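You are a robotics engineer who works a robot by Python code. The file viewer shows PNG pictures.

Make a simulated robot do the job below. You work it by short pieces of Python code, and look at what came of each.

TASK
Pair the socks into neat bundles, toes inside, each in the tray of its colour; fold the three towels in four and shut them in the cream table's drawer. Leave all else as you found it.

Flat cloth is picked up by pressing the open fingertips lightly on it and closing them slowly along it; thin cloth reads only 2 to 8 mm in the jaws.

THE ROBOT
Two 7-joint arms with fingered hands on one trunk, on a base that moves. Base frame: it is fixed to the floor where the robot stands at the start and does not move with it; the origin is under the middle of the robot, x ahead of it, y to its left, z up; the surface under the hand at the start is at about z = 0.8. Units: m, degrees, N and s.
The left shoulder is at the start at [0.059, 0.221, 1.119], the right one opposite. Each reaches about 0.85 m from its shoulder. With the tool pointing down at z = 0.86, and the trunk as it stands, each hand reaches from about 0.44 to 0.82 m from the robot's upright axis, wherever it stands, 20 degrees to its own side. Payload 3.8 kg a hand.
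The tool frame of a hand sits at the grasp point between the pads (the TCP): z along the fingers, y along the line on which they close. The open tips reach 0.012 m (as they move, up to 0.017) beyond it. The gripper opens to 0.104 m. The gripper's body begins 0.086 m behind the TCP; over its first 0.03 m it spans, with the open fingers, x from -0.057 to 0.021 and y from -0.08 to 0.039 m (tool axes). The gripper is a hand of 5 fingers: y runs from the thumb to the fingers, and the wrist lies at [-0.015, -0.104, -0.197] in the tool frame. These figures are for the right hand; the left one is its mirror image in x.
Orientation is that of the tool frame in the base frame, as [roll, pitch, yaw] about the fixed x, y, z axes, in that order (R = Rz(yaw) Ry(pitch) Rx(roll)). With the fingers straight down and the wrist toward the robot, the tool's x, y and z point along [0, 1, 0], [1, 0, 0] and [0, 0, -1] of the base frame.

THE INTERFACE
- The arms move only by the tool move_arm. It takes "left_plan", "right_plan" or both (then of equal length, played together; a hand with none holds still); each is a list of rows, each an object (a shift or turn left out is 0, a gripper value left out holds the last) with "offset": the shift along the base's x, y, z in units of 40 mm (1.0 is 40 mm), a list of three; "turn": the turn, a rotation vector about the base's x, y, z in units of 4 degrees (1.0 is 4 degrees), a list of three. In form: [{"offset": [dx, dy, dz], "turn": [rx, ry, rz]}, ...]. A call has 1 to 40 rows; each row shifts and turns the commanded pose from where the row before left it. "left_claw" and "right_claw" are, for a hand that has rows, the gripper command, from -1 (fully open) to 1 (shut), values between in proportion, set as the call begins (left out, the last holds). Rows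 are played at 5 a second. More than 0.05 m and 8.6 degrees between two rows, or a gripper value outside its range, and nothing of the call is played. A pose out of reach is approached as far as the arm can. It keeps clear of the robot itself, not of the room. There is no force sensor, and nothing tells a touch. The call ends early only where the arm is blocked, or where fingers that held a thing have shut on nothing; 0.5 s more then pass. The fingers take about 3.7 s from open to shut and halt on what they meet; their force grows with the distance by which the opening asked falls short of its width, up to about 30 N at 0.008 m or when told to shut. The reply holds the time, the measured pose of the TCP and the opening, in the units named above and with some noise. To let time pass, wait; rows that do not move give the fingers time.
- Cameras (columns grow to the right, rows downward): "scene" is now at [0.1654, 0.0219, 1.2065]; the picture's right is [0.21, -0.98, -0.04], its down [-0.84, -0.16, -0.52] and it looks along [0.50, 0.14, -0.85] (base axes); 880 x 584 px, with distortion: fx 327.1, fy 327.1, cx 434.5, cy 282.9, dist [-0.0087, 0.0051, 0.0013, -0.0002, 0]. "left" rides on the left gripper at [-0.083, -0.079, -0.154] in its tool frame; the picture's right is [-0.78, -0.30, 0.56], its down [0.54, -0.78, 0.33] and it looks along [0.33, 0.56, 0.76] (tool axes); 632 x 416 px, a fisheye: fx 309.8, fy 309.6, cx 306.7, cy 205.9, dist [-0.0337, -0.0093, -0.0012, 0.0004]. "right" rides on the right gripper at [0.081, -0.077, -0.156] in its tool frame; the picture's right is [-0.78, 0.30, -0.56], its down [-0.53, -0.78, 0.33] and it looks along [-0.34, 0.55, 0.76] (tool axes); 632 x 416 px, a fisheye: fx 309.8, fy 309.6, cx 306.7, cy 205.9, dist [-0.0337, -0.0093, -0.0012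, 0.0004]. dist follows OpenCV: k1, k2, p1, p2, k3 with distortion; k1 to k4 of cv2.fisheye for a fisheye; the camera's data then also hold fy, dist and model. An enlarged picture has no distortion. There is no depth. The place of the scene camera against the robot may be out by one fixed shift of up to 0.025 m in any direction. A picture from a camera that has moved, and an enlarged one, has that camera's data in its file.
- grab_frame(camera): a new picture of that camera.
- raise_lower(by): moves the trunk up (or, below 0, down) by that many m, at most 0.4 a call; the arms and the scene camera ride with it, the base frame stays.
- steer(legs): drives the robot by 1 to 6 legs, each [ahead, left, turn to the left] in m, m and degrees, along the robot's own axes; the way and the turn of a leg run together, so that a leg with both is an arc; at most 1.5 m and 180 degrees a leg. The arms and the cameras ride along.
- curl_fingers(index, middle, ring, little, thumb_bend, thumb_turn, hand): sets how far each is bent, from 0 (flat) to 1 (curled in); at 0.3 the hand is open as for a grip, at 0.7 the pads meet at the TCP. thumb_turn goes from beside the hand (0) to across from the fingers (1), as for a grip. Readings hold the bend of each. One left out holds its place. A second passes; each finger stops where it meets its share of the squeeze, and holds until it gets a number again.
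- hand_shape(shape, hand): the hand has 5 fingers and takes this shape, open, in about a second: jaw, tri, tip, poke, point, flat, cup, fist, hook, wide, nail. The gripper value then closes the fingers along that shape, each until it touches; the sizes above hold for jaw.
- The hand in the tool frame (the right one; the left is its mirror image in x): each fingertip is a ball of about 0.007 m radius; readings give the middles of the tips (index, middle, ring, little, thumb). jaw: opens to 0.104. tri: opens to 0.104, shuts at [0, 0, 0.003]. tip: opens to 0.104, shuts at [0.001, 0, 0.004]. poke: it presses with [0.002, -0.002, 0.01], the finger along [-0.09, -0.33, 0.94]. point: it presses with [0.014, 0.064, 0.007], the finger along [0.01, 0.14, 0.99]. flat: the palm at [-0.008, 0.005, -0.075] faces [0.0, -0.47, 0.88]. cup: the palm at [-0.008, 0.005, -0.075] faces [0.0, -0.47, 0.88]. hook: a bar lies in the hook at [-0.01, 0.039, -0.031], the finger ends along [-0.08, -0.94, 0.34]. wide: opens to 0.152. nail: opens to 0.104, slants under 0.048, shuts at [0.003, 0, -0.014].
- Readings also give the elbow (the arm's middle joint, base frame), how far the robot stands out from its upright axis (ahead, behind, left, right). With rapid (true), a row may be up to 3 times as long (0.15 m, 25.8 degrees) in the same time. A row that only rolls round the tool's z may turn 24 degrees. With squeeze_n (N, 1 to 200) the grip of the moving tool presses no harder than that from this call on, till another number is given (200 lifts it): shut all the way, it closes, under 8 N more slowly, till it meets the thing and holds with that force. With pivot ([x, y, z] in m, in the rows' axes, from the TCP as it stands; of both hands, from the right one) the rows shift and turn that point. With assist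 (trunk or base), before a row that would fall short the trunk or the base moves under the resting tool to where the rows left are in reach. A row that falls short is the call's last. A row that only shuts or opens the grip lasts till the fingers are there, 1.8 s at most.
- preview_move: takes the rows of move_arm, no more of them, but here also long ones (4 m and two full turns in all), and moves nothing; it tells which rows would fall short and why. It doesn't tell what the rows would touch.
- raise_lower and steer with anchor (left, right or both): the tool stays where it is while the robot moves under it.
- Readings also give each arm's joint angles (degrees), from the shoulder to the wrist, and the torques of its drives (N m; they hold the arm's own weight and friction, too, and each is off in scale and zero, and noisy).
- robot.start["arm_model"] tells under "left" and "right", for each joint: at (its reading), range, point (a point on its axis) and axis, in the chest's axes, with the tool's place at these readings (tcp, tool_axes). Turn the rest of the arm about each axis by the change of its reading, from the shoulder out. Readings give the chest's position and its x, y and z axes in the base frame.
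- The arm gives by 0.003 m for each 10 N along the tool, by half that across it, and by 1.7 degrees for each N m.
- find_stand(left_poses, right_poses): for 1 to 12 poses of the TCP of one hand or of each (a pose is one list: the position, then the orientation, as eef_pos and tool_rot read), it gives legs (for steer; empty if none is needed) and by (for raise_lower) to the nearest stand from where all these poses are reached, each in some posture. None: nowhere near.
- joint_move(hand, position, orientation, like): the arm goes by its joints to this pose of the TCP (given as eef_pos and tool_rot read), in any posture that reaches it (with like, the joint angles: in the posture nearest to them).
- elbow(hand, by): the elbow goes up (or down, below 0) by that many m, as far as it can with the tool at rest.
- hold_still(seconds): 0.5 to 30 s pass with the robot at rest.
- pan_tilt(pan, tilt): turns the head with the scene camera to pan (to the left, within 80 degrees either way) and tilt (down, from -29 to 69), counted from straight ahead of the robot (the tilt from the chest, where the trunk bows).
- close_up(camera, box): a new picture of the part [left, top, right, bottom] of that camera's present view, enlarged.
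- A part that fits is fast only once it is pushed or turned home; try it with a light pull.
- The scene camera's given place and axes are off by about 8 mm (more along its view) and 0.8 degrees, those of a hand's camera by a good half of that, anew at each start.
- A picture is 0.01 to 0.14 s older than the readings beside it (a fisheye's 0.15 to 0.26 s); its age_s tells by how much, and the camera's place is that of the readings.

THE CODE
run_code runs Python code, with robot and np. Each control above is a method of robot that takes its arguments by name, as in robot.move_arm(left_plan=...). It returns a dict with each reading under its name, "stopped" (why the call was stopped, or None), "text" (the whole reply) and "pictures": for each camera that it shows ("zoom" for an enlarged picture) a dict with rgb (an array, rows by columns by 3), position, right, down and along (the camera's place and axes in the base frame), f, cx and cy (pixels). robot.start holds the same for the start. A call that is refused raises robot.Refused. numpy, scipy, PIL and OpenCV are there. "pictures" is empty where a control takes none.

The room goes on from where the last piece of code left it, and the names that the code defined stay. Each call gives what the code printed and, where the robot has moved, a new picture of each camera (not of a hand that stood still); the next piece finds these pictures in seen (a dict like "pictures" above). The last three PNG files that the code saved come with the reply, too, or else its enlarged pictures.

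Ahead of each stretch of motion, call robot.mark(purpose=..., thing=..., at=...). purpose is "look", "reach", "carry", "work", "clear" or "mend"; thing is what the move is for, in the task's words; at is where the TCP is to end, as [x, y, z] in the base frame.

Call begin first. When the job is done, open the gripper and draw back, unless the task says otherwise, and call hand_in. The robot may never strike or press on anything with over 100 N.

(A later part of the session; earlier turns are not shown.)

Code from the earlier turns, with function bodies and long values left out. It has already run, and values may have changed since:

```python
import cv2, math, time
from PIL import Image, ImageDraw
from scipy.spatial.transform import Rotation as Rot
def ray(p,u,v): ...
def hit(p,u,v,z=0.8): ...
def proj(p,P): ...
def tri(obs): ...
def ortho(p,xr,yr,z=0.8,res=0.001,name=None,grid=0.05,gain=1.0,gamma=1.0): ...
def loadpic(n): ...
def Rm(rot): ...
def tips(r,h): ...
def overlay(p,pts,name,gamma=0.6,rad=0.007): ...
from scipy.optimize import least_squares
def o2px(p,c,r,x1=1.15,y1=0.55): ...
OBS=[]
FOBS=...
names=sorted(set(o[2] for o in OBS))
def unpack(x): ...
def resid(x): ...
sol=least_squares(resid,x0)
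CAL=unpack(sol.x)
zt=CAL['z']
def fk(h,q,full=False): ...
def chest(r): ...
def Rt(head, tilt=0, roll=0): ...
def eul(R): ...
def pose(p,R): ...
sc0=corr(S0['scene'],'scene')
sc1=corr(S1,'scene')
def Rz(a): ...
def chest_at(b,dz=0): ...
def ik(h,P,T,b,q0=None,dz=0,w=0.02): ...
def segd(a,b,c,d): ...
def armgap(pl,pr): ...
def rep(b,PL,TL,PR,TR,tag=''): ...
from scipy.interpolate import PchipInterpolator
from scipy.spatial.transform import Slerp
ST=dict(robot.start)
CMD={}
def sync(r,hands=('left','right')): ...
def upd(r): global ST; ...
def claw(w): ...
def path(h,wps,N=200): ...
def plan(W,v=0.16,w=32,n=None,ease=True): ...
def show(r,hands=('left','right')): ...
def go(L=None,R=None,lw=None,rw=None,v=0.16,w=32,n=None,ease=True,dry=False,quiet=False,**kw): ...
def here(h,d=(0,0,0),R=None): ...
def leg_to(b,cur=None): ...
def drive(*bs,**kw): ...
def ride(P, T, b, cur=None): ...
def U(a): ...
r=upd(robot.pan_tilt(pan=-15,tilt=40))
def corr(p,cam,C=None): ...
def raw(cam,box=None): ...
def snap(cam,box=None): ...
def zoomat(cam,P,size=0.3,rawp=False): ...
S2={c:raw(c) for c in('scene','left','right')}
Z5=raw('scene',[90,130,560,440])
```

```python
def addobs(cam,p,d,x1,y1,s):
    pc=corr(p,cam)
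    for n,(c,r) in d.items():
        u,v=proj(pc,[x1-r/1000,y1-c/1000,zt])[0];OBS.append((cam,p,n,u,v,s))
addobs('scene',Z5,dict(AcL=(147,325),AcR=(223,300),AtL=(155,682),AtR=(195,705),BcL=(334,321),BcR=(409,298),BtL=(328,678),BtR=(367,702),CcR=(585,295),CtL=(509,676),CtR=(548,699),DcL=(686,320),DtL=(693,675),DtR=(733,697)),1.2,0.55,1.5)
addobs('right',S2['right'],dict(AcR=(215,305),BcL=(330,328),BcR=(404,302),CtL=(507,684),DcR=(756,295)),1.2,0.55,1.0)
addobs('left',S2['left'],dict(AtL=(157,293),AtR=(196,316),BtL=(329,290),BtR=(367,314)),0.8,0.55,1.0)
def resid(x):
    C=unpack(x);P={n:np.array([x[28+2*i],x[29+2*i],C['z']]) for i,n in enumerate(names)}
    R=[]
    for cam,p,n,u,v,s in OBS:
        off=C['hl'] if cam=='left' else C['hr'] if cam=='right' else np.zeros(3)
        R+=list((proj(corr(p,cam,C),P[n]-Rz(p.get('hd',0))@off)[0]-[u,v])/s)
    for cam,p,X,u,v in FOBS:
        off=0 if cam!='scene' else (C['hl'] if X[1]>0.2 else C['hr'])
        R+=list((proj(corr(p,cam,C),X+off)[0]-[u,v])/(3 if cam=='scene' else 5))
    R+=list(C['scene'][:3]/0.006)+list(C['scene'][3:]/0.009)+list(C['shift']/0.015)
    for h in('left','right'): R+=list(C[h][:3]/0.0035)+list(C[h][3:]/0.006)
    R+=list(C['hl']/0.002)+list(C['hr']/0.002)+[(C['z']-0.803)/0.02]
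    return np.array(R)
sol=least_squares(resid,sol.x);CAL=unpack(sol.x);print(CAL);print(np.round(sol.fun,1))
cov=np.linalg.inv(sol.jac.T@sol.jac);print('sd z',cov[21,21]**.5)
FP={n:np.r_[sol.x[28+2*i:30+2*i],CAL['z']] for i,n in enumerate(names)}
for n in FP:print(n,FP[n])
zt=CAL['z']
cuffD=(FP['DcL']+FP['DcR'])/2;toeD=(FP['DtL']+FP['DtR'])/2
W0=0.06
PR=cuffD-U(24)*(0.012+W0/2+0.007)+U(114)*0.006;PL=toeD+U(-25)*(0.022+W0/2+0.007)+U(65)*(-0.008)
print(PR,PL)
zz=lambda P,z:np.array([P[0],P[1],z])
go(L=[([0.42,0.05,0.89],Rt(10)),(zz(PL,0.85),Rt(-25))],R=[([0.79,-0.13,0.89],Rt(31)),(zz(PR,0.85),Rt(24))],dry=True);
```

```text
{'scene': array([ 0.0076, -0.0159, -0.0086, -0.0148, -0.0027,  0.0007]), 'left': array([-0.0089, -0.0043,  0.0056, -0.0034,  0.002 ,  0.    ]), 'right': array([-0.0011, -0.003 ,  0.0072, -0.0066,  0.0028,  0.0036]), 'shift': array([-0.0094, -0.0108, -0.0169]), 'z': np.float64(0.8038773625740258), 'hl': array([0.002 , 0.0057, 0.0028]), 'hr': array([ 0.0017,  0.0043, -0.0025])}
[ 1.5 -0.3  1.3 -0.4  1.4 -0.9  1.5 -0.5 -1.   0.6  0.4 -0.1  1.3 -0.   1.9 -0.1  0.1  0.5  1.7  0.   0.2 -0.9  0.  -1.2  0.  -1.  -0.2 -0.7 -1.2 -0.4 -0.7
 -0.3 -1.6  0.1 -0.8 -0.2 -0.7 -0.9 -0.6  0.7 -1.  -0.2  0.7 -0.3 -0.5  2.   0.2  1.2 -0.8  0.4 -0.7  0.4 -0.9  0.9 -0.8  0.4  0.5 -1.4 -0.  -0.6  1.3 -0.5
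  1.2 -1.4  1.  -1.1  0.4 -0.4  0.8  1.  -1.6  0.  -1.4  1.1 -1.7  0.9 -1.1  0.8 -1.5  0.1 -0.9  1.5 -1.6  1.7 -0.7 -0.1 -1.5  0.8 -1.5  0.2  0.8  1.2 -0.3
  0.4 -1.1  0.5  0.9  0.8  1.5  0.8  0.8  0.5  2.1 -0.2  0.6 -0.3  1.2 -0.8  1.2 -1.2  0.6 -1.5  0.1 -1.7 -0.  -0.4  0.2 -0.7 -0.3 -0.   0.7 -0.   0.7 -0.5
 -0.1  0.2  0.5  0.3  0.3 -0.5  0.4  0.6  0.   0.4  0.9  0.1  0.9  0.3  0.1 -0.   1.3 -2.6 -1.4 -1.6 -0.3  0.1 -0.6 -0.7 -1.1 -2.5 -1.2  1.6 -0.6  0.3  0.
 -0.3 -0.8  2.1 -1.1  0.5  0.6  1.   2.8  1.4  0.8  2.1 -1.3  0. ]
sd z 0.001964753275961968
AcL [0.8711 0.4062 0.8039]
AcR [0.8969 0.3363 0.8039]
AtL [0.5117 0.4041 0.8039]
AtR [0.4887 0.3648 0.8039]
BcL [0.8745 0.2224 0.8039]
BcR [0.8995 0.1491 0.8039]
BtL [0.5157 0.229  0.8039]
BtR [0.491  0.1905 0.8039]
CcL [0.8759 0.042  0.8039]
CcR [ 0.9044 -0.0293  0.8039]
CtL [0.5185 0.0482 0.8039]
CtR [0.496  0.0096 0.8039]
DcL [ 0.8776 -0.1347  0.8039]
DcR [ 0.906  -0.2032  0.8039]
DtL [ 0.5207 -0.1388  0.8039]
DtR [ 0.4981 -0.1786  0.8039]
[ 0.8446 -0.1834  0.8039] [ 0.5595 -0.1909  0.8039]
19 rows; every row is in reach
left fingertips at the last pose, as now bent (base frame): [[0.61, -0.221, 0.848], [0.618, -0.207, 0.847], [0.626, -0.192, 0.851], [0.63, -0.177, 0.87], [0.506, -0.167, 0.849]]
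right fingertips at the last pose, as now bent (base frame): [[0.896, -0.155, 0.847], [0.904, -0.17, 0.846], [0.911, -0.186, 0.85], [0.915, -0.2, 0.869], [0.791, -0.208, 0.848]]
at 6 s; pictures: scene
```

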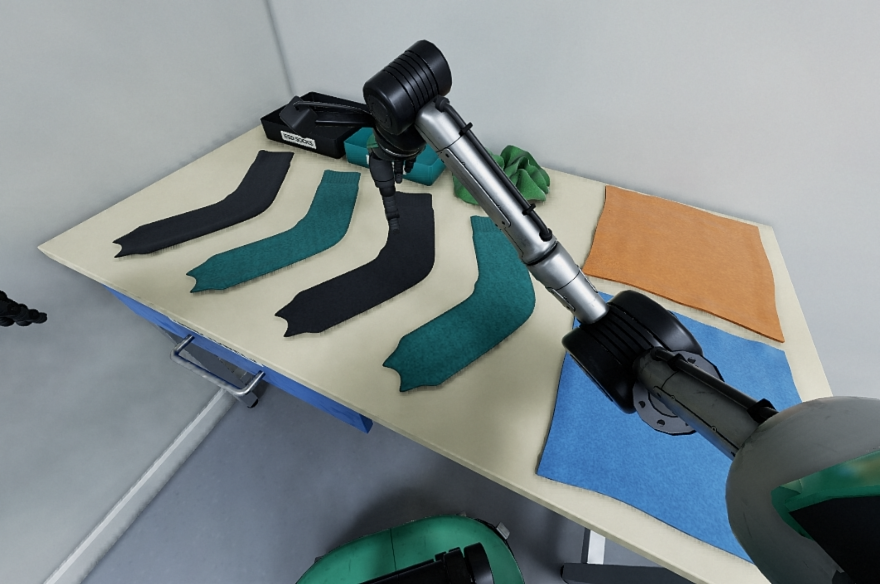

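```python
def corrv(p,cam,C,mode):
    q=dict(p);Rc=np.stack([p['right'],p['down'],p['along']],1)
    pos=np.array(p['position'])+Rc@C[cam][:3]
    if cam=='scene': pos=pos+(Rz(p.get('hd',0))@C['shift'] if mode==0 else C['shift'])
    R2=Rc@Rot.from_rotvec(C[cam][3:6]).as_matrix()
    q['position']=pos;q['right'],q['down'],q['along']=R2[:,0],R2[:,1],R2[:,2]
    return q
nP=28+2*len(names)
def resid2(x,mode,sb):
    C=unpack(x);P={n:np.array([x[28+2*i],x[29+2*i],C['z']]) for i,n in enumerate(names)};e=x[nP:nP+3]
    R=[];c=np.array([0.2,-0.34,0])
    for cam,p,n,u,v,s in OBS:
        off=C['hl'] if cam=='left' else C['hr'] if cam=='right' else np.zeros(3)
        X=P[n]
        if p.get('hd',0)>1: X=Rz(e[2])@(X-c)+c+[e[0],e[1],0]
        R+=list((proj(corrv(p,cam,C,mode),X-Rz(p.get('hd',0))@off)[0]-[u,v])/s)
    for cam,p,X,u,v in FOBS:
        off=0 if cam!='scene' else (C['hl'] if X[1]>0.2 else C['hr'])
        R+=list((proj(corrv(p,cam,C,mode),X+off)[0]-[u,v])/(3 if cam=='scene' else 5))
    R+=list(C['scene'][:3]/0.006)+list(C['scene'][3:]/0.009)+list(C['shift']/0.015)
    for h in('left','right'): R+=list(C[h][:3]/0.0035)+list(C[h][3:]/0.006)
    R+=list(C['hl']/0.002)+list(C['hr']/0.002)+[(C['z']-0.803)/0.02]+list(e/np.array([0.005,0.005,0.3])/sb)
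    return np.array(R)
SOL={}
for mode in(0,1):
    for sb in(0.01,1):
        s=least_squares(resid2,np.r_[sol.x,0,0,0],args=(mode,sb));SOL[mode,sb]=s
        print(mode,sb,'cost',round(s.cost,1),{k:np.round(v,4) for k,v in unpack(s.x).items()},s.x[nP:])
```

```text
0 0.01 cost 81.6 {'scene': array([ 0.0076, -0.0159, -0.0086, -0.0148, -0.0027,  0.0007]), 'left': array([-0.0089, -0.0043,  0.0056, -0.0034,  0.002 ,  0.    ]), 'right': array([-0.0011, -0.003 ,  0.0072, -0.0066,  0.0028,  0.0036]), 'shift': array([-0.0094, -0.0108, -0.0169]), 'z': np.float64(0.8039), 'hl': array([0.002 , 0.0056, 0.0028]), 'hr': array([ 0.0017,  0.0043, -0.0025])} [ 0.     -0.     -0.0002]
0 1 cost 70.9 {'scene': array([ 0.0083, -0.013 , -0.0064, -0.0153, -0.0037, -0.    ]), 'left': array([-0.0085, -0.005 ,  0.0026, -0.0017,  0.0051,  0.0009]), 'right': array([-0.0011, -0.0022,  0.0073, -0.007 ,  0.0037,  0.0024]), 'shift': array([-0.008 , -0.0158, -0.0141]), 'z': np.float64(0.8063), 'hl': array([0.001 , 0.0009, 0.0021]), 'hr': array([-0.0005, -0.0001, -0.0019])} [ 0.006  -0.0011  0.0525]
1 0.01 cost 23.8 {'scene': array([ 0.0121, -0.0038,  0.0032, -0.0126, -0.0033,  0.0019]), 'left': array([-0.0077, -0.0044,  0.0044, -0.0049,  0.    , -0.0033]), 'right': array([-0.0001, -0.0023,  0.0061, -0.006 , -0.0029,  0.0028]), 'shift': array([-0.0057, -0.012 , -0.0024]), 'z': np.float64(0.8065), 'hl': array([0.0017, 0.0011, 0.0017]), 'hr': array([-0.0012, -0.0006, -0.0017])} [-0. -0. -0.]
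1 1 cost 23.6 {'scene': array([ 0.012 , -0.0038,  0.003 , -0.0127, -0.0038,  0.0015]), 'left': array([-0.0076, -0.0044,  0.0043, -0.0049,  0.0002, -0.0032]), 'right': array([-0.0001, -0.0022,  0.006 , -0.0059, -0.003 ,  0.0023]), 'shift': array([-0.0057, -0.012 , -0.0027]), 'z': np.float64(0.8069), 'hl': array([0.0013, 0.0011, 0.0017]), 'hr': array([-0.0017, -0.0002, -0.0017])} [ 0.0003 -0.0009  0.0219]
at 6 s; pictures: none, as the robot has not moved
```

```python
s=SOL[1,0.01];CAL=unpack(s.x)
def corr(p,cam,C=None): return corrv(p,cam,CAL if C is None else C,1)
FP={n:np.r_[s.x[28+2*i:30+2*i],CAL['z']] for i,n in enumerate(names)};zt=CAL['z']
for n in FP:print(n,FP[n])
cuffD=(FP['DcL']+FP['DcR'])/2;toeD=(FP['DtL']+FP['DtR'])/2
PR=cuffD-U(24)*(0.014+W0/2+0.007)+U(114)*0.006;PL=toeD+U(-25)*(0.022+W0/2+0.007)+U(65)*(-0.008)
robot.mark(purpose='reach',thing='teal sock',at=[float(PR[0]),float(PR[1]),0.82])
r=go(L=[([0.42,0.05,0.89],Rt(10)),(zz(PL,0.865),Rt(-25)),(zz(PL,0.836),Rt(-25))],R=[([0.79,-0.13,0.89],Rt(31)),(zz(PR,0.865),Rt(24)),(zz(PR,0.836),Rt(24))],lw=W0,rw=W0)
print(r['left_fingertips'],r['right_fingertips'])
```

```text
AcL [0.8652 0.4    0.8065]
AcR [0.8926 0.3306 0.8065]
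AtL [0.5085 0.3966 0.8065]
AtR [0.486  0.3579 0.8065]
BcL [0.8701 0.2158 0.8065]
BcR [0.8947 0.1428 0.8065]
BtL [0.5131 0.2239 0.8065]
BtR [0.4889 0.1858 0.8065]
CcL [0.87   0.0364 0.8065]
CcR [ 0.8975 -0.034   0.8065]
CtL [0.5149 0.0424 0.8065]
CtR [0.4918 0.0042 0.8065]
DcL [ 0.8701 -0.1375  0.8065]
DcR [ 0.9017 -0.2062  0.8065]
DtL [ 0.5164 -0.1428  0.8065]
DtR [ 0.4938 -0.1822  0.8065]
t 10.1 stopped None base [0.2009, -0.3437, 39.7] chest [0.2148, -0.3317, 1.126]
  left [0.5557, -0.1956, 0.8368] err mm [ 0.5 -0.9  0.8] deg [-0.2 -0.   0.1] w 0.0592 elb [0.213, 0.021, 0.8978] q [46.8, 15.1, -59.1, 117.4, 38.3, -81.6, 9.9]
     tq [9.93, -3.01, 4.95, 5.86, 0.02, 0.63, 0.1] bend [0.47, 0.47, 0.47, 0.47, 0.48, 1.0] tipz [0.833  0.8333 0.8369 0.849  0.8343]
  right [0.8379, -0.1883, 0.8356] err mm [ 1.  -1.2 -0.4] deg [ 0.4 -0.2  0.2] w 0.0592 elb [0.588, -0.5051, 0.9069] q [36.1, 32.7, -15.8, 102.0, 19.3, -85.4, 33.5]
     tq [13.83, 4.4, 4.86, 7.46, -0.69, 0.56, -0.09] bend [0.47, 0.47, 0.47, 0.47, 0.48, 1.0] tipz [0.832  0.8318 0.8357 0.848  0.8331]
  NOTE ["left joints allow a turn about the tool's z of: [190.0, -70.0]", "right joints allow a turn about the tool's z of: [60.0, -130.0]"]
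[[-0.0057, 0.0374, 0.0039], [0.011, 0.0364, 0.0035], [0.0274, 0.0381, -0.0001], [0.0428, 0.0394, -0.0123], [0.0003, -0.0379, 0.0024]] [[0.0065, 0.037, 0.0038], [-0.0105, 0.0366, 0.0039], [-0.028, 0.0382, 0.0], [-0.0422, 0.0384, -0.0124], [-0.0003, -0.0365, 0.0023]]
at 10 s; pictures: scene, right, left
```

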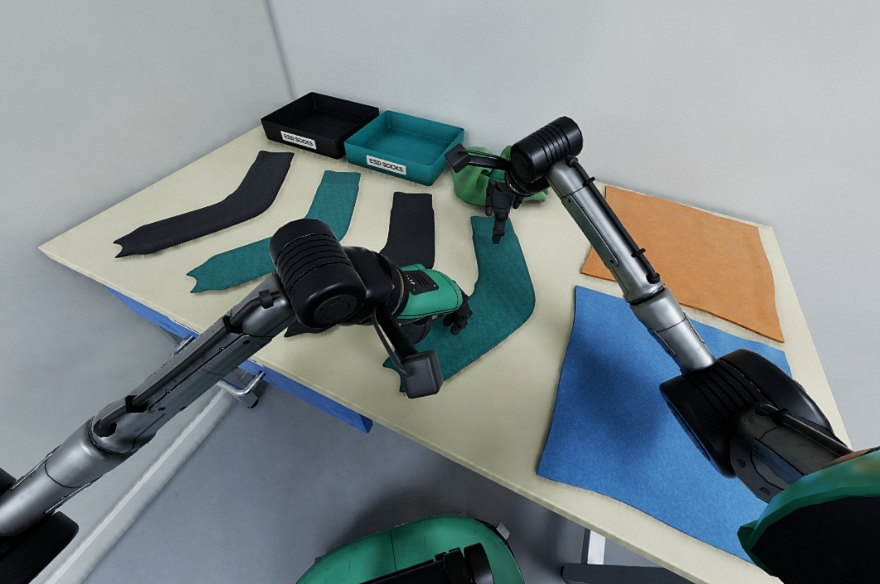

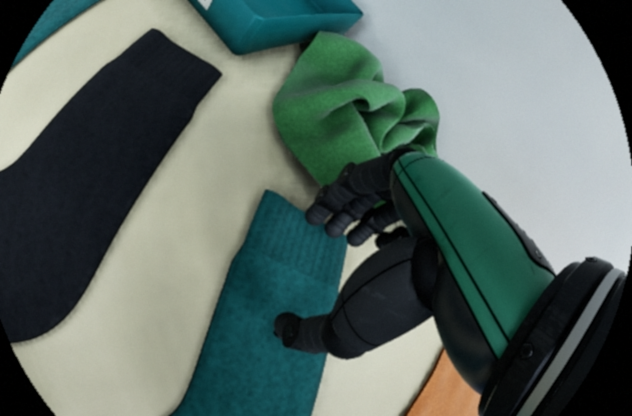

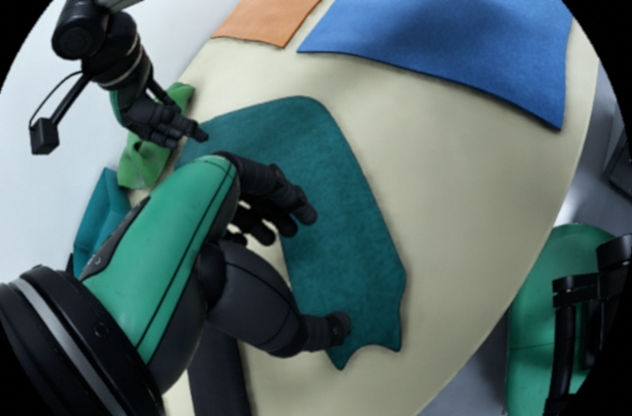

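```python
def brief(r,hs=('left','right')):
    for h in hs: print(h[0],'cmdz %.4f'%CMD[h][0][2],'z',r[h+'_eef_pos'][2],'rot',np.round(np.degrees(Rot.from_matrix(Rm(r[h+'_tool_rot'])@CMD[h][1].T).as_rotvec()),1),'w',r[h+'_gripper_width'],'tq',r[h+'_joint torques'],'tipz',[t[2] for t in r[h+'_fingertips']])
brief(ST)
t0={h:np.array(ST[h+'_joint torques']) for h in('left','right')}
zl=zr=0.836
act={'left':True,'right':True}
for z in(0.821,0.818,0.8155):
    a={}
    if act['left']: a['L']=[(zz(PL,z),Rt(-25))]
    if act['right']: a['R']=[(zz(PR,z),Rt(24))]
    if not a: break
    r=go(**a,v=0.04,ease=False,quiet=True);brief(r)
    for h in act:
        if abs(r[h+'_joint torques'][5]-t0[h][5])>0.45: act[h]=False
```

```text
l cmdz 0.8360 z 0.8368 rot [-0.2 -0.   0.1] w 0.0592 tq [9.93, -3.01, 4.95, 5.86, 0.02, 0.63, 0.1] tipz [0.0039, 0.0035, -0.0001, -0.0123, 0.0024]
r cmdz 0.8360 z 0.8356 rot [ 0.4 -0.2  0.2] w 0.0592 tq [13.83, 4.4, 4.86, 7.46, -0.69, 0.56, -0.09] tipz [0.0038, 0.0039, 0.0, -0.0124, 0.0023]
  NOTE ["left joints allow a turn about the tool's z of: [190.0, -70.0]", "right joints allow a turn about the tool's z of: [130.0, -130.0]"]
l cmdz 0.8210 z 0.8216 rot [-0.2 -0.   0.1] w 0.0592 tq [10.18, -2.73, 4.69, 5.66, 0.05, 0.71, 0.09] tipz [0.0039, 0.0035, -0.0001, -0.0123, 0.0024]
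r cmdz 0.8210 z 0.8208 rot [ 0.4 -0.2  0.1] w 0.0592 tq [13.85, 4.18, 4.86, 7.45, -0.6, 0.5, -0.13] tipz [0.0038, 0.0039, 0.0, -0.0124, 0.0023]
  NOTE ["left joints allow a turn about the tool's z of: [190.0, -70.0]", "right joints allow a turn about the tool's z of: [130.0, -130.0]"]
l cmdz 0.8180 z 0.8179 rot [-0.3  0.   0.2] w 0.0592 tq [9.95, -2.78, 4.54, 5.73, -0.01, 0.7, 0.08] tipz [0.0039, 0.0035, -0.0001, -0.0123, 0.0024]
r cmdz 0.8180 z 0.8183 rot [ 0.4 -0.2  0.2] w 0.0592 tq [13.67, 4.13, 4.87, 7.22, -0.56, 0.48, -0.13] tipz [0.0038, 0.0039, 0.0, -0.0124, 0.0023]
  NOTE ["left joints allow a turn about the tool's z of: [190.0, -80.0]", "right joints allow a turn about the tool's z of: [130.0, -130.0]"]
l cmdz 0.8155 z 0.8159 rot [-0.2 -0.   0.2] w 0.0592 tq [9.97, -2.78, 4.55, 6.16, -0.04, 0.7, 0.14] tipz [0.0039, 0.0035, -0.0001, -0.0123, 0.0024]
r cmdz 0.8155 z 0.817 rot [ 0.5 -0.3  0.2] w 0.0592 tq [11.8, 4.34, 3.94, 6.23, -0.4, 0.18, -0.14] tipz [0.0038, 0.0039, 0.0, -0.0124, 0.0023]
at 13 s; pictures: scene, right, left
```

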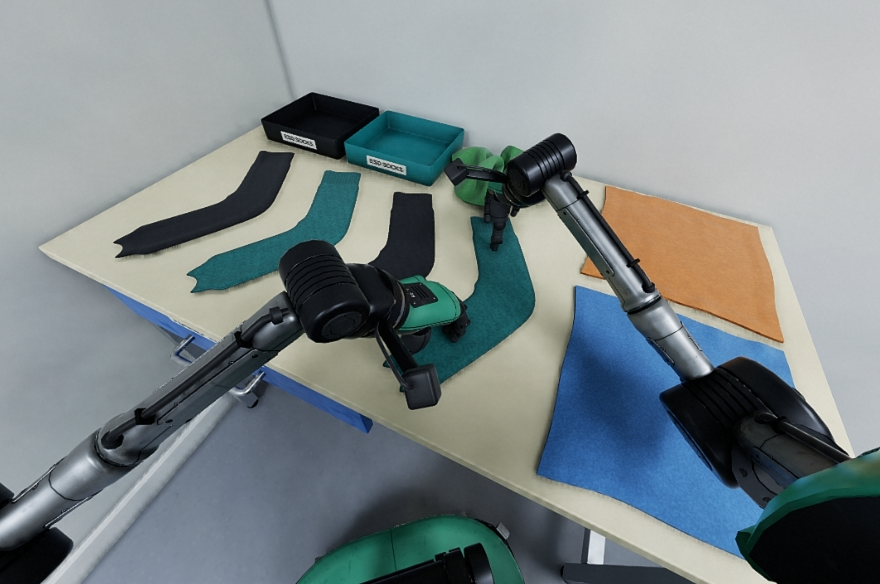

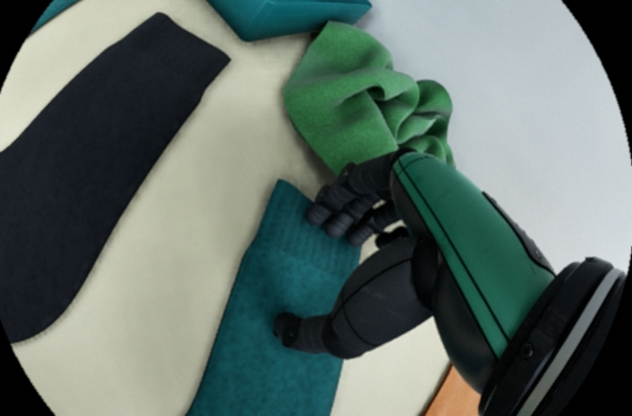

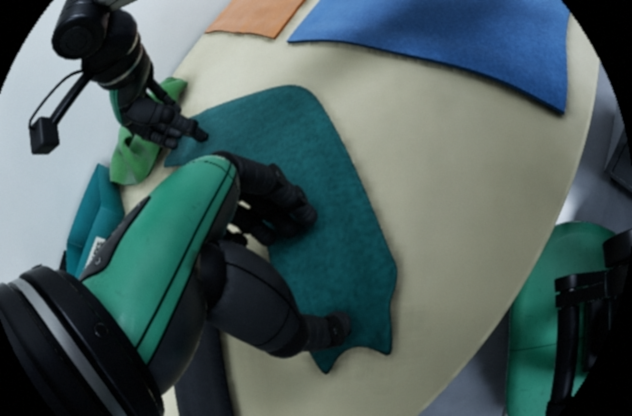

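```python
def jac(r,h):
    cp_,cR_=chest(r);P,T,pts,axs=fk(h,r[h+'_joint angles'],True)
    return np.array([cR_@np.cross(a,P-p) for a,p in zip(axs,pts)])
def force(r,h,t):
    J=jac(r,h);d=np.array(t)-np.array(r[h+'_joint torques']);wg=1/np.array([.35,.35,.25,.25,.08,.08,.08])
    return np.linalg.lstsq(J*wg[:,None],d*wg,rcond=None)[0]
print(force(ST,'right',t0['right']),force(ST,'left',t0['left']))
_go=go
def go(*a,**k):
    import io,contextlib
    b=io.StringIO()
    with contextlib.redirect_stdout(b): r=_go(*a,**k)
    for l in b.getvalue().split('\n'):
        if l.startswith('  NOTE'):
            ex=[e for e in eval(l[7:]) if 'joints allow' not in e]
            if ex: print('  NOTE',ex)
        elif l: print(l)
    return r
r=go(L=[(zz(PL,0.812),Rt(-25,0,-1))],R=[(zz(PR,0.815),Rt(24,0,-1))],v=0.04,ease=False,quiet=True);brief(r)
print(force(ST,'left',t0['left']),force(ST,'right',t0['right']))
```

```text
[0.4084 0.0643 3.6088] [-0.2924  0.2382  0.2028]
l cmdz 0.8120 z 0.812 rot [ 0.  -0.1  0.1] w 0.0592 tq [9.92, -2.97, 4.8, 6.26, -0.01, 0.71, 0.05] tipz [0.0039, 0.0035, -0.0001, -0.0123, 0.0024]
r cmdz 0.8150 z 0.8168 rot [-0.  -0.2  0.2] w 0.0589 tq [11.88, 4.27, 3.78, 5.86, -0.24, 0.03, -0.17] tipz [0.0029, 0.0039, 0.0, -0.0124, 0.0024]
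[-0.0571  0.1401 -0.3303] [0.9824 0.3098 3.9762]
at 13 s; pictures: scene, left
```

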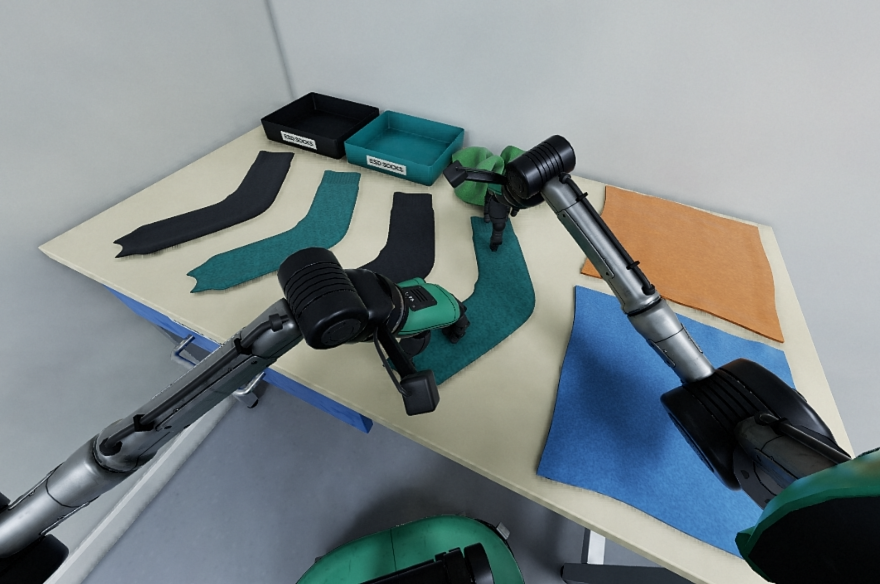

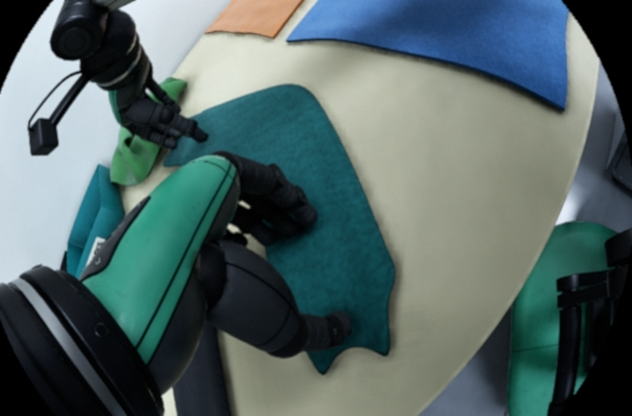

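```python
for z in(0.8095,0.8075,0.8055):
    r=go(L=[(zz(PL,z),None)],v=0.04,ease=False,quiet=True,n=1);brief(r,['left']);F=force(r,'left',t0['left']);print(F)
    if F[2]>2.5: break
```

```text
l cmdz 0.8095 z 0.8107 rot [ 0.1 -0.3  0.2] w 0.0592 tq [9.59, -3.05, 3.84, 4.81, 0.11, 0.37, 0.05] tipz [0.0039, 0.0035, -0.0001, -0.0123, 0.0024]
[-0.3349  0.6317  3.0238]
at 14 s; pictures: scene
```

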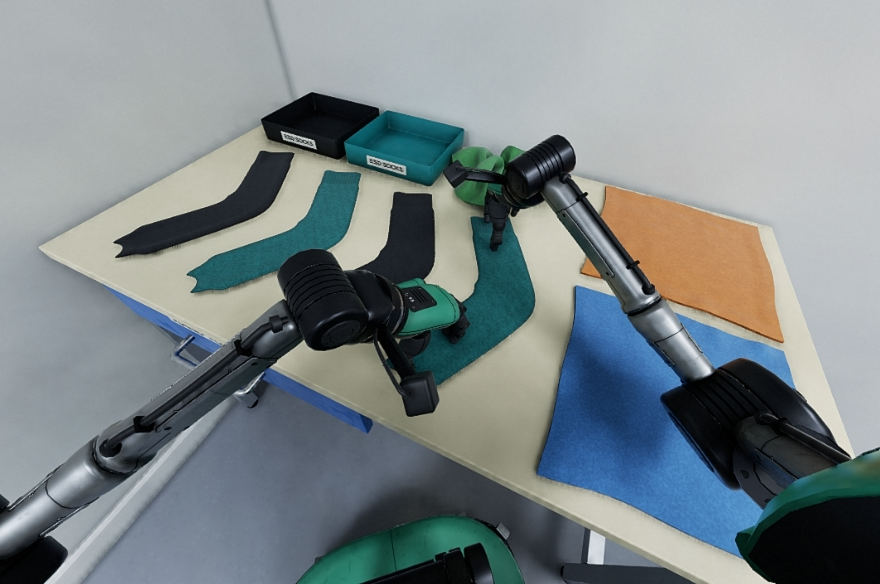

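```python
robot.mark(purpose='work',thing='teal sock',at=[float(PR[0]),float(PR[1]),0.815])
r=go(L=[here('left',U(-25)*0.027+[0,0,-0.0005])],R=[here('right',-U(24)*0.027)],lw=0,rw=0,n=11,ease=False)
print(force(r,'left',t0['left']),force(r,'right',t0['right']))
a=zoomat('left',CMD['left'][0],0.16);b=zoomat('right',CMD['right'][0],0.16)
```

```text
t 16.5 stopped None base [0.2009, -0.3437, 39.7] chest [0.2143, -0.3318, 1.1253]
  left [0.5795, -0.2066, 0.8118] err mm [-0.2 -0.5  2.8] deg [ 0.1 -0.3  0.2] w 0.0 elb [0.221, 0.0078, 0.8919] q [46.2, 12.1, -61.3, 111.2, 35.2, -76.6, 8.5]
     tq [9.67, -3.21, 3.65, 4.62, 0.04, 0.37, 0.05] bend [0.7, 0.71, 0.71, 0.72, 0.7, 1.0] tipz [0.8082 0.8062 0.81   0.8241 0.8075]
  right [0.8135, -0.199, 0.8179] err mm [ 1.3 -0.9  2.9] deg [ 0.  -0.3  0.2] w 0.0 elb [0.5739, -0.528, 0.8979] q [29.8, 34.8, -15.9, 108.0, 17.7, -84.0, 36.9]
     tq [10.62, 4.74, 3.51, 5.35, -0.2, -0.25, -0.22] bend [0.7, 0.71, 0.71, 0.71, 0.67, 1.0] tipz [0.8137 0.8127 0.8176 0.8301 0.813 ]
[-0.7526  0.686   3.467 ] [1.0299 1.219  5.6334]
at 17 s; pictures: scene, right, left, 040_zoom.png, 042_zoom.png
```

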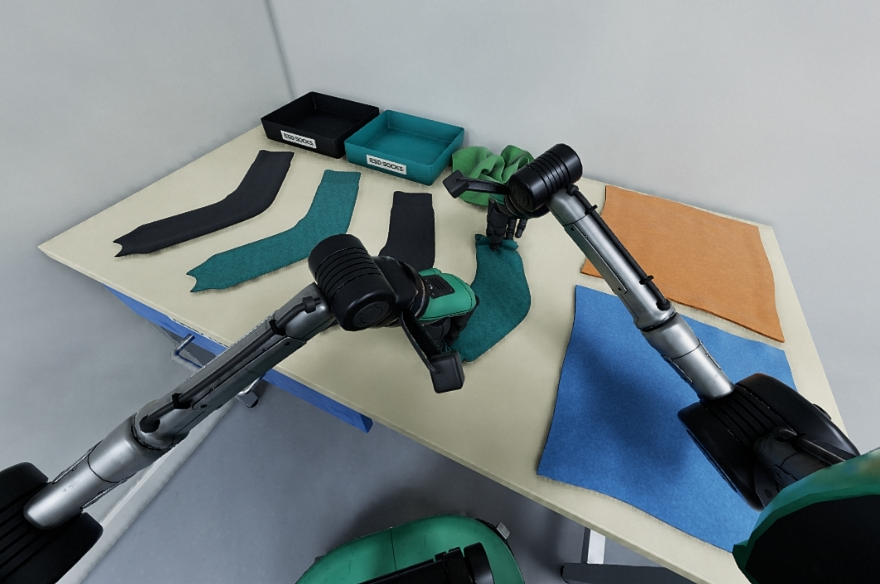

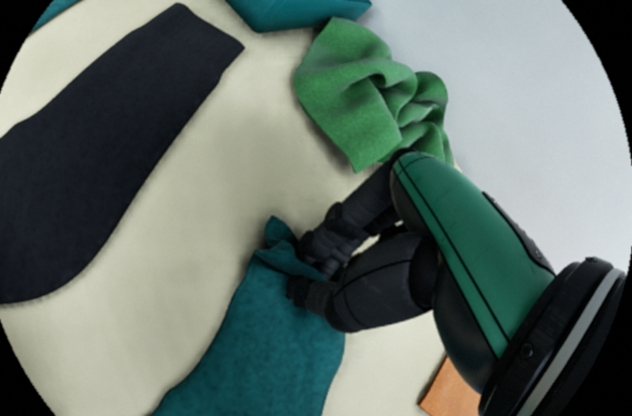

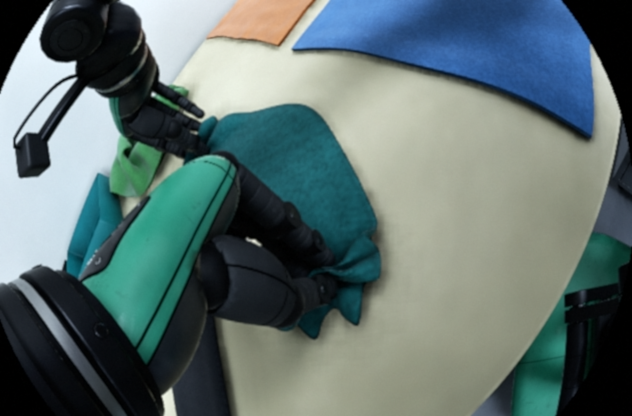

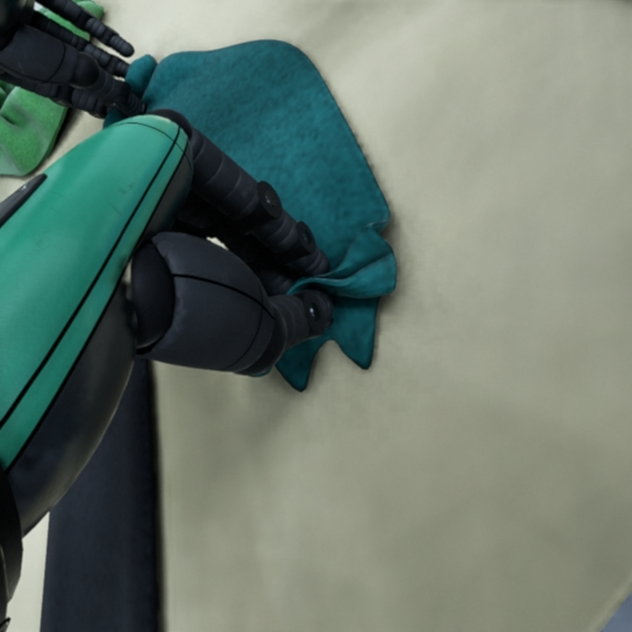

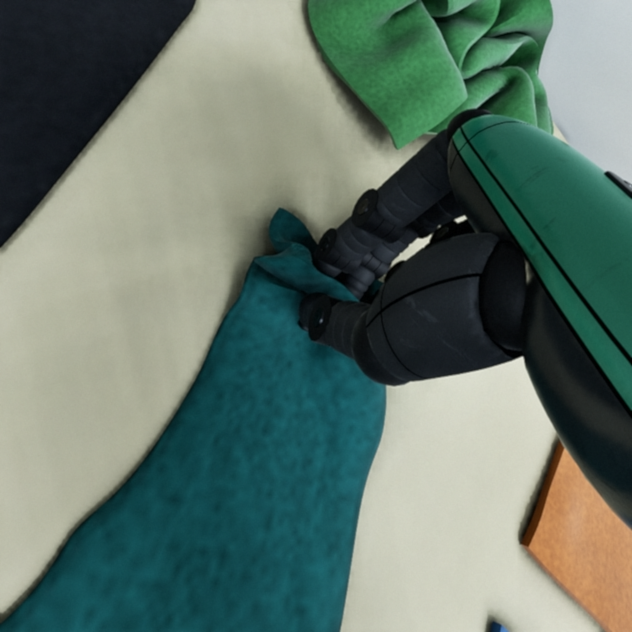

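```python
GL=CMD['left'][0].copy();GR=CMD['right'][0].copy()
robot.mark(purpose='carry',thing='teal sock',at=[float(GR[0]),float(GR[1]),0.93])
r=go(L=[here('left',[0,0,0.11])],R=[here('right',[0,0,0.11])],v=0.10)
a=zoomat('scene',[0.7,-0.2,0.87],0.4)
```

```text
t 18.9 stopped None base [0.2009, -0.3438, 39.7] chest [0.215, -0.3318, 1.1256]
  left [0.5804, -0.2067, 0.9194] err mm [ 0.7 -0.6  0.4] deg [ 0.2 -0.2  0.1] w 0.0 elb [0.2702, 0.0241, 0.9391] q [58.8, 8.2, -56.7, 114.9, 45.0, -88.8, 14.9]
     tq [12.06, -4.1, 5.51, 4.15, 0.09, 0.64, 0.06] bend [0.7, 0.71, 0.72, 0.72, 0.69, 1.0] tipz [0.9158 0.9148 0.9186 0.9316 0.9171]
  right [0.8139, -0.1993, 0.9248] err mm [ 1.7 -1.2 -0.2] deg [-0.1 -0.2  0.2] w 0.0 elb [0.609, -0.499, 0.928] q [42.5, 34.6, -13.9, 111.3, 23.2, -99.5, 34.2]
     tq [14.08, 3.84, 4.93, 6.0, -0.63, 0.53, -0.13] bend [0.69, 0.72, 0.72, 0.72, 0.68, 1.0] tipz [0.9206 0.9207 0.9245 0.9371 0.922 ]
at 19 s; pictures: scene, right, left, 046_zoom.png
```

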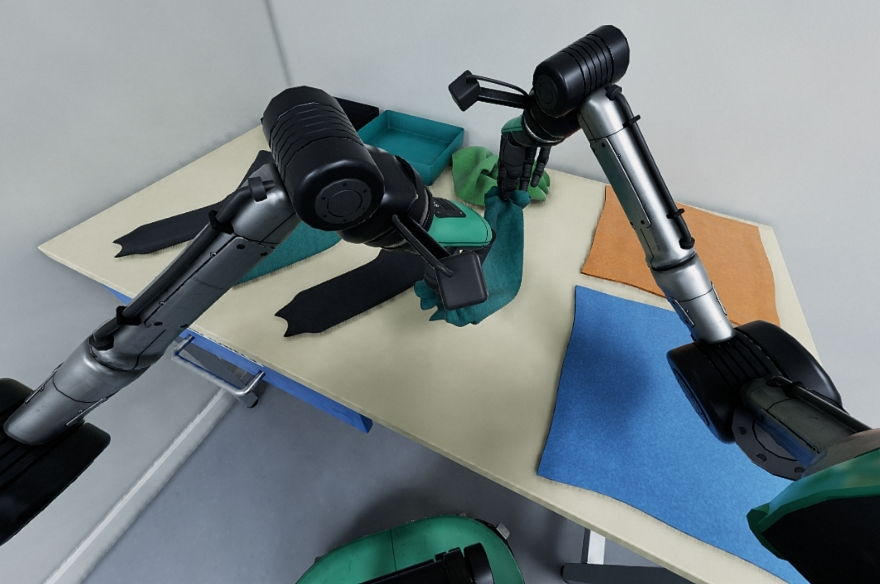

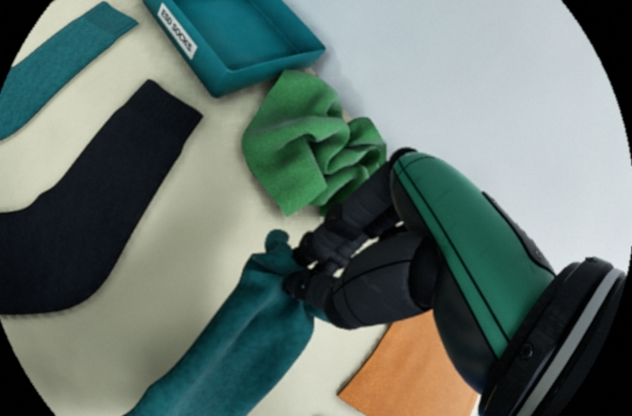

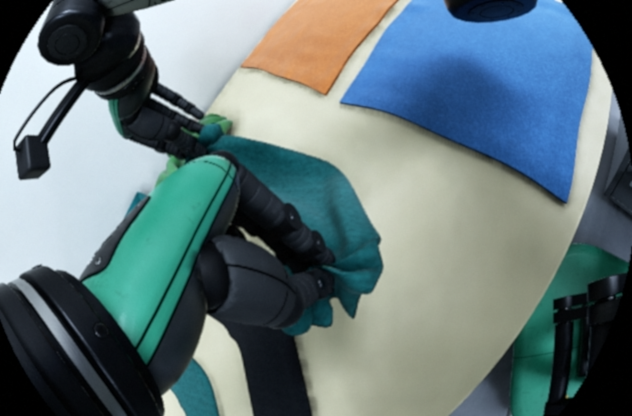

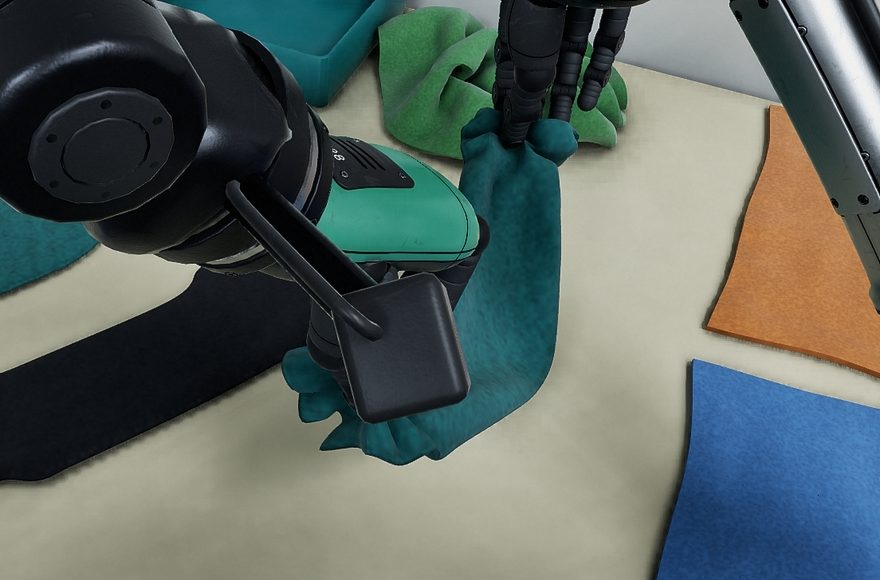

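```python
pl=snap('left');pr=snap('right')
for uv in[(335,166),(345,175),(352,190)]:
    for uv2 in [(556,360),(548,388),(535,402)]:
        print(uv,uv2,tri([(a,*uv2),(pl,*uv)]))
```

```text
(335, 166) (556, 360) (array([ 0.6694, -0.2732,  0.8708]), [0.007961927649177056, 0.007961927649177239])
(335, 166) (548, 388) (array([ 0.7092, -0.2771,  0.8129]), [0.0005861611798112514, 0.0005861611798112565])
(335, 166) (535, 402) (array([ 0.6505, -0.2714,  0.8734]), [0.005117855079708947, 0.00511785507970904])
(345, 175) (556, 360) (array([ 0.5813, -0.2671,  0.964 ]), [0.012234435654249028, 0.0122344356542491])
(345, 175) (548, 388) (array([ 0.6733, -0.2742,  0.8444]), [0.006675174543053527, 0.006675174543053532])
(345, 175) (535, 402) (array([ 0.6776, -0.2727,  0.8311]), [0.0011556616382854793, 0.0011556616382853934])
(352, 190) (556, 360) (array([ 0.5037, -0.2617,  1.053 ]), [0.014347256035245061, 0.01434725603524507])
(352, 190) (548, 388) (array([ 0.5679, -0.2653,  0.9661]), [0.012532474211063759, 0.012532474211063583])
(352, 190) (535, 402) (array([ 0.6269, -0.2667,  0.8846]), [0.008926344980131022, 0.008926344980130984])
at 23 s; pictures: none, as the robot has not moved
```

```python
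cuffB=(FP['BcL']+FP['BcR'])/2;toeB=(FP['BtL']+FP['BtR'])/2
TL=GL+(toeB-toeD);TR=GR+(cuffB-cuffD)
robot.mark(purpose='carry',thing='teal sock',at=[float(TR[0]),float(TR[1]),0.825])
r=drive((0.205,-0.10,40))
RL=Rt(-27,0,-1);RR=Rt(22,0,-1)
r=go(L=[(TL+[0,-0.05,0.105],RL),(TL+[0,-0.03,0.075],RL)],R=[(TR+[0,-0.05,0.105],RR),(TR+[0,-0.03,0.075],RR)],v=0.10)
ortho(snap('scene'),(0.4,1.0),(-0.15,0.45),z=zt,name='o0.png');
```

```text
t 25.0 stopped None base [0.2006, -0.0978, 39.9] chest [0.218, -0.0866, 1.1256]
  left [0.5822, 0.04, 0.9195] err mm [0. 0. 0.] deg [0. 0. 0.] w 0.0 elb [0.2709, 0.2688, 0.9388] q [58.8, 8.2, -56.7, 114.9, 45.0, -88.8, 15.0]
     tq [12.14, -3.74, 5.44, 4.47, 0.05, 0.6, 0.08] bend [0.7, 0.71, 0.72, 0.72, 0.69, 1.0] tipz [0.9159 0.9149 0.9186 0.9316 0.9172]
  right [0.816, 0.0491, 0.9245] err mm [0. 0. 0.] deg [0. 0. 0.] w 0.0 elb [0.6121, -0.253, 0.9279] q [42.4, 34.5, -13.6, 111.3, 23.4, -99.4, 34.3]
     tq [14.6, 3.87, 4.84, 6.19, -0.64, 0.42, -0.14] bend [0.69, 0.72, 0.72, 0.72, 0.68, 1.0] tipz [0.9203 0.9204 0.924  0.9365 0.9217]
t 27.0 stopped None base [0.2006, -0.0978, 39.9] chest [0.2178, -0.0874, 1.1257]
  left [0.5757, 0.131, 0.8839] err mm [ 0.2 -0.3 -0.1] deg [-0.2  0.1  0.2] w 0.0 elb [0.213, 0.3091, 0.936] q [55.5, 21.3, -51.2, 113.0, 54.5, -80.9, 0.9]
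     tq [12.11, -1.0, 5.82, 4.89, 0.13, 0.71, 0.09] bend [0.7, 0.71, 0.72, 0.72, 0.69, 1.0] tipz [0.8804 0.8792 0.8828 0.8957 0.8816]
  right [0.8086, 0.122, 0.8905] err mm [-0.1 -1.   0.5] deg [ 0.1 -0.1 -0. ] w 0.0 elb [0.607, -0.1988, 0.924] q [47.9, 25.6, -24.1, 100.9, 13.9, -95.8, 40.2]
     tq [15.27, 1.44, 4.25, 7.13, -0.75, 0.53, -0.1] bend [0.69, 0.72, 0.72, 0.72, 0.68, 1.0] tipz [0.8863 0.8864 0.8901 0.9026 0.8877]
at 27 s; pictures: scene, right, left, o0.png
```

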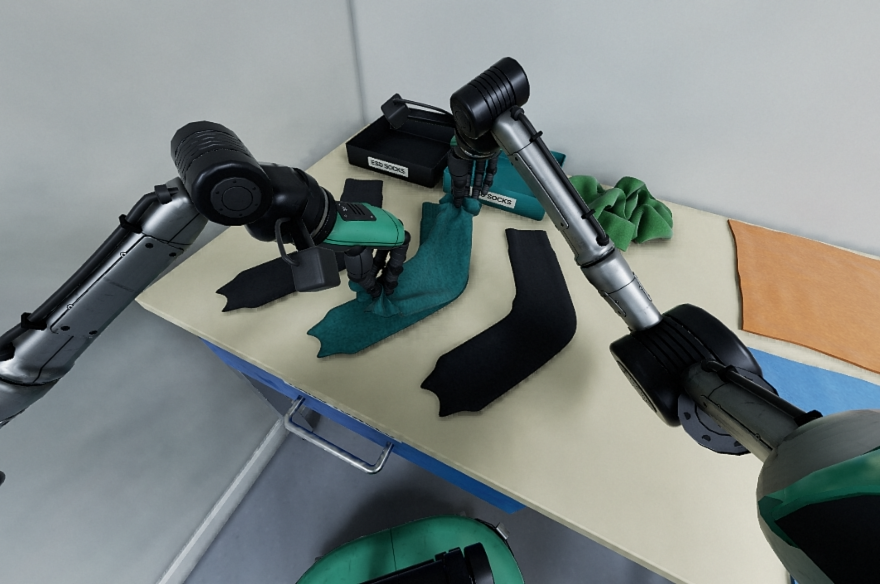

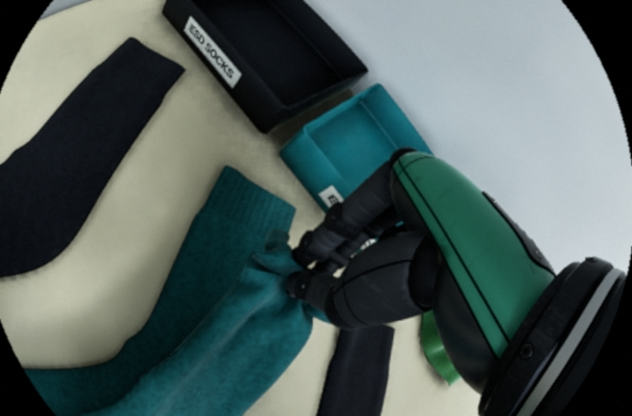

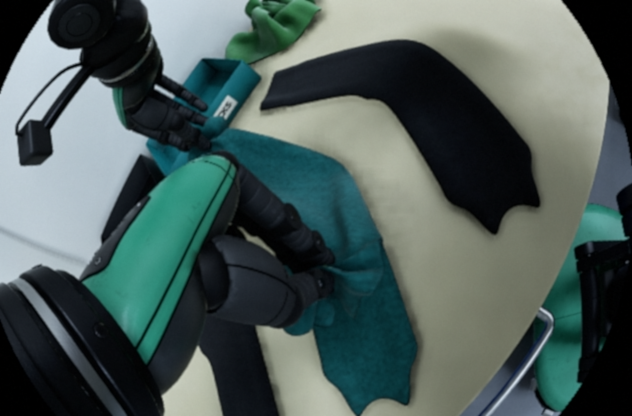

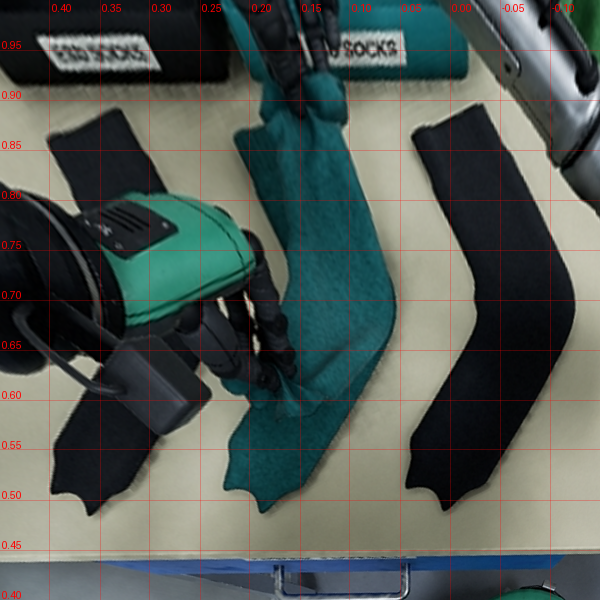

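```python
r=go(L=[(TL+[0,-0.012,0.045],RL),(TL+[0,0,0.015],RL)],R=[(TR+[0,-0.012,0.045],RR),(TR+[0,0,0.015],RR)],v=0.07,quiet=True)
t0={h:np.array(r[h+'_joint torques']) for h in('left','right')}
r=go(L=[(TL+[0,0,0.006],RL)],R=[(TR+[0,0,0.006],RR)],v=0.04,ease=False,quiet=True);brief(r)
print(force(r,'left',t0['left']),force(r,'right',t0['right']))
ortho(zoomat('scene',[0.68,0.14,0.81],0.55),(0.4,1.0),(-0.15,0.45),z=zt+0.004,name='o0.png',gamma=0.7);
```

```text
l cmdz 0.8150 z 0.8157 rot [-0.2  0.   0.3] w 0.0 tq [11.93, -0.18, 5.45, 5.08, 0.25, 0.56, 0.11] tipz [0.0046, 0.0047, 0.001, -0.012, 0.0027]
r cmdz 0.8210 z 0.8214 rot [ 0.3 -0.1 -0. ] w 0.0 tq [15.02, 1.78, 4.03, 7.43, -0.66, 0.31, -0.12] tipz [0.0043, 0.0041, 0.0004, -0.0121, 0.0026]
[ 1.22   -0.4553 -0.4596] [-0.101   0.2341  0.7932]
at 33 s; pictures: scene, right, left, o0.png
```

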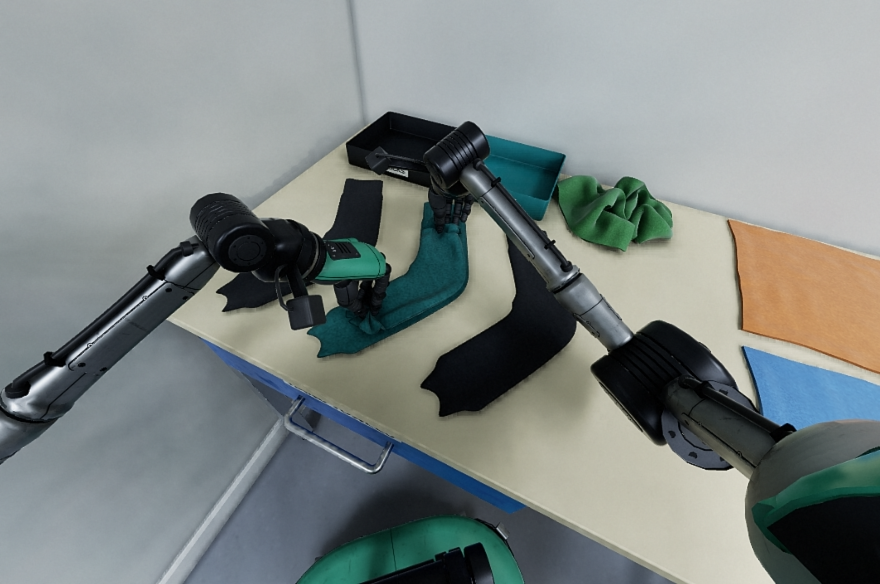

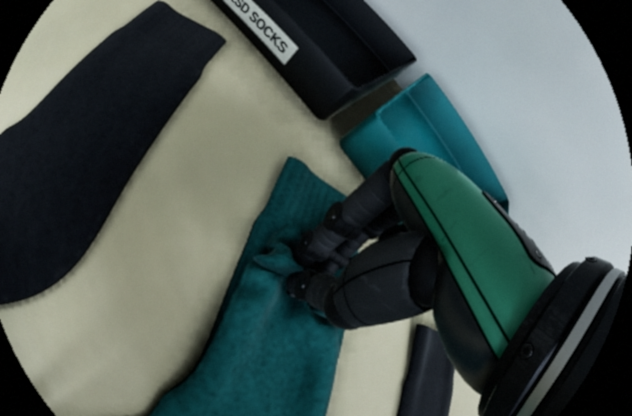

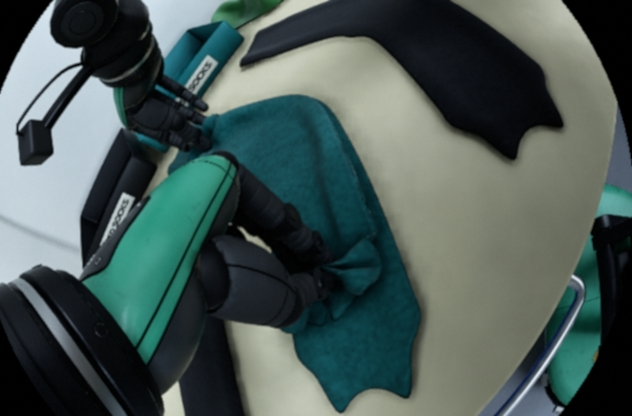

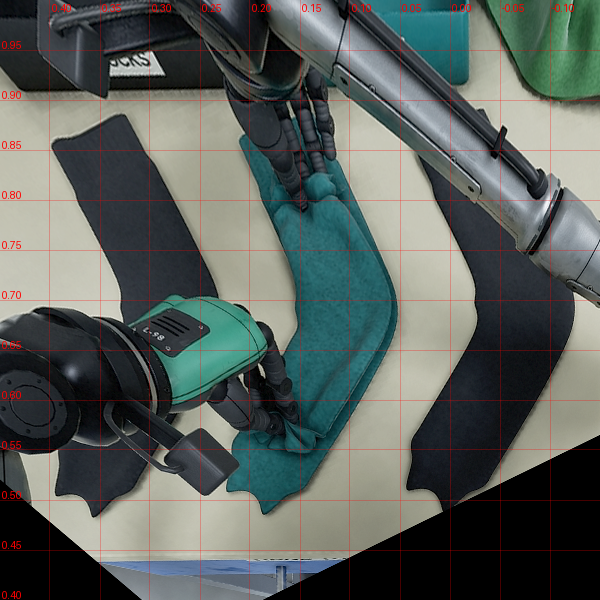

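```python
a=zoomat('left',CMD['left'][0],0.11);b=zoomat('right',CMD['right'][0],0.11);c=zoomat('scene',CMD['left'][0],0.14)
for n,p in zip('abc',(a,b,c)): Image.fromarray((255*(p['rgb']/255.)**0.6).astype(np.uint8)).save(n+'.png')
```

```text
at 37 s; pictures: a.png, b.png, c.png
```

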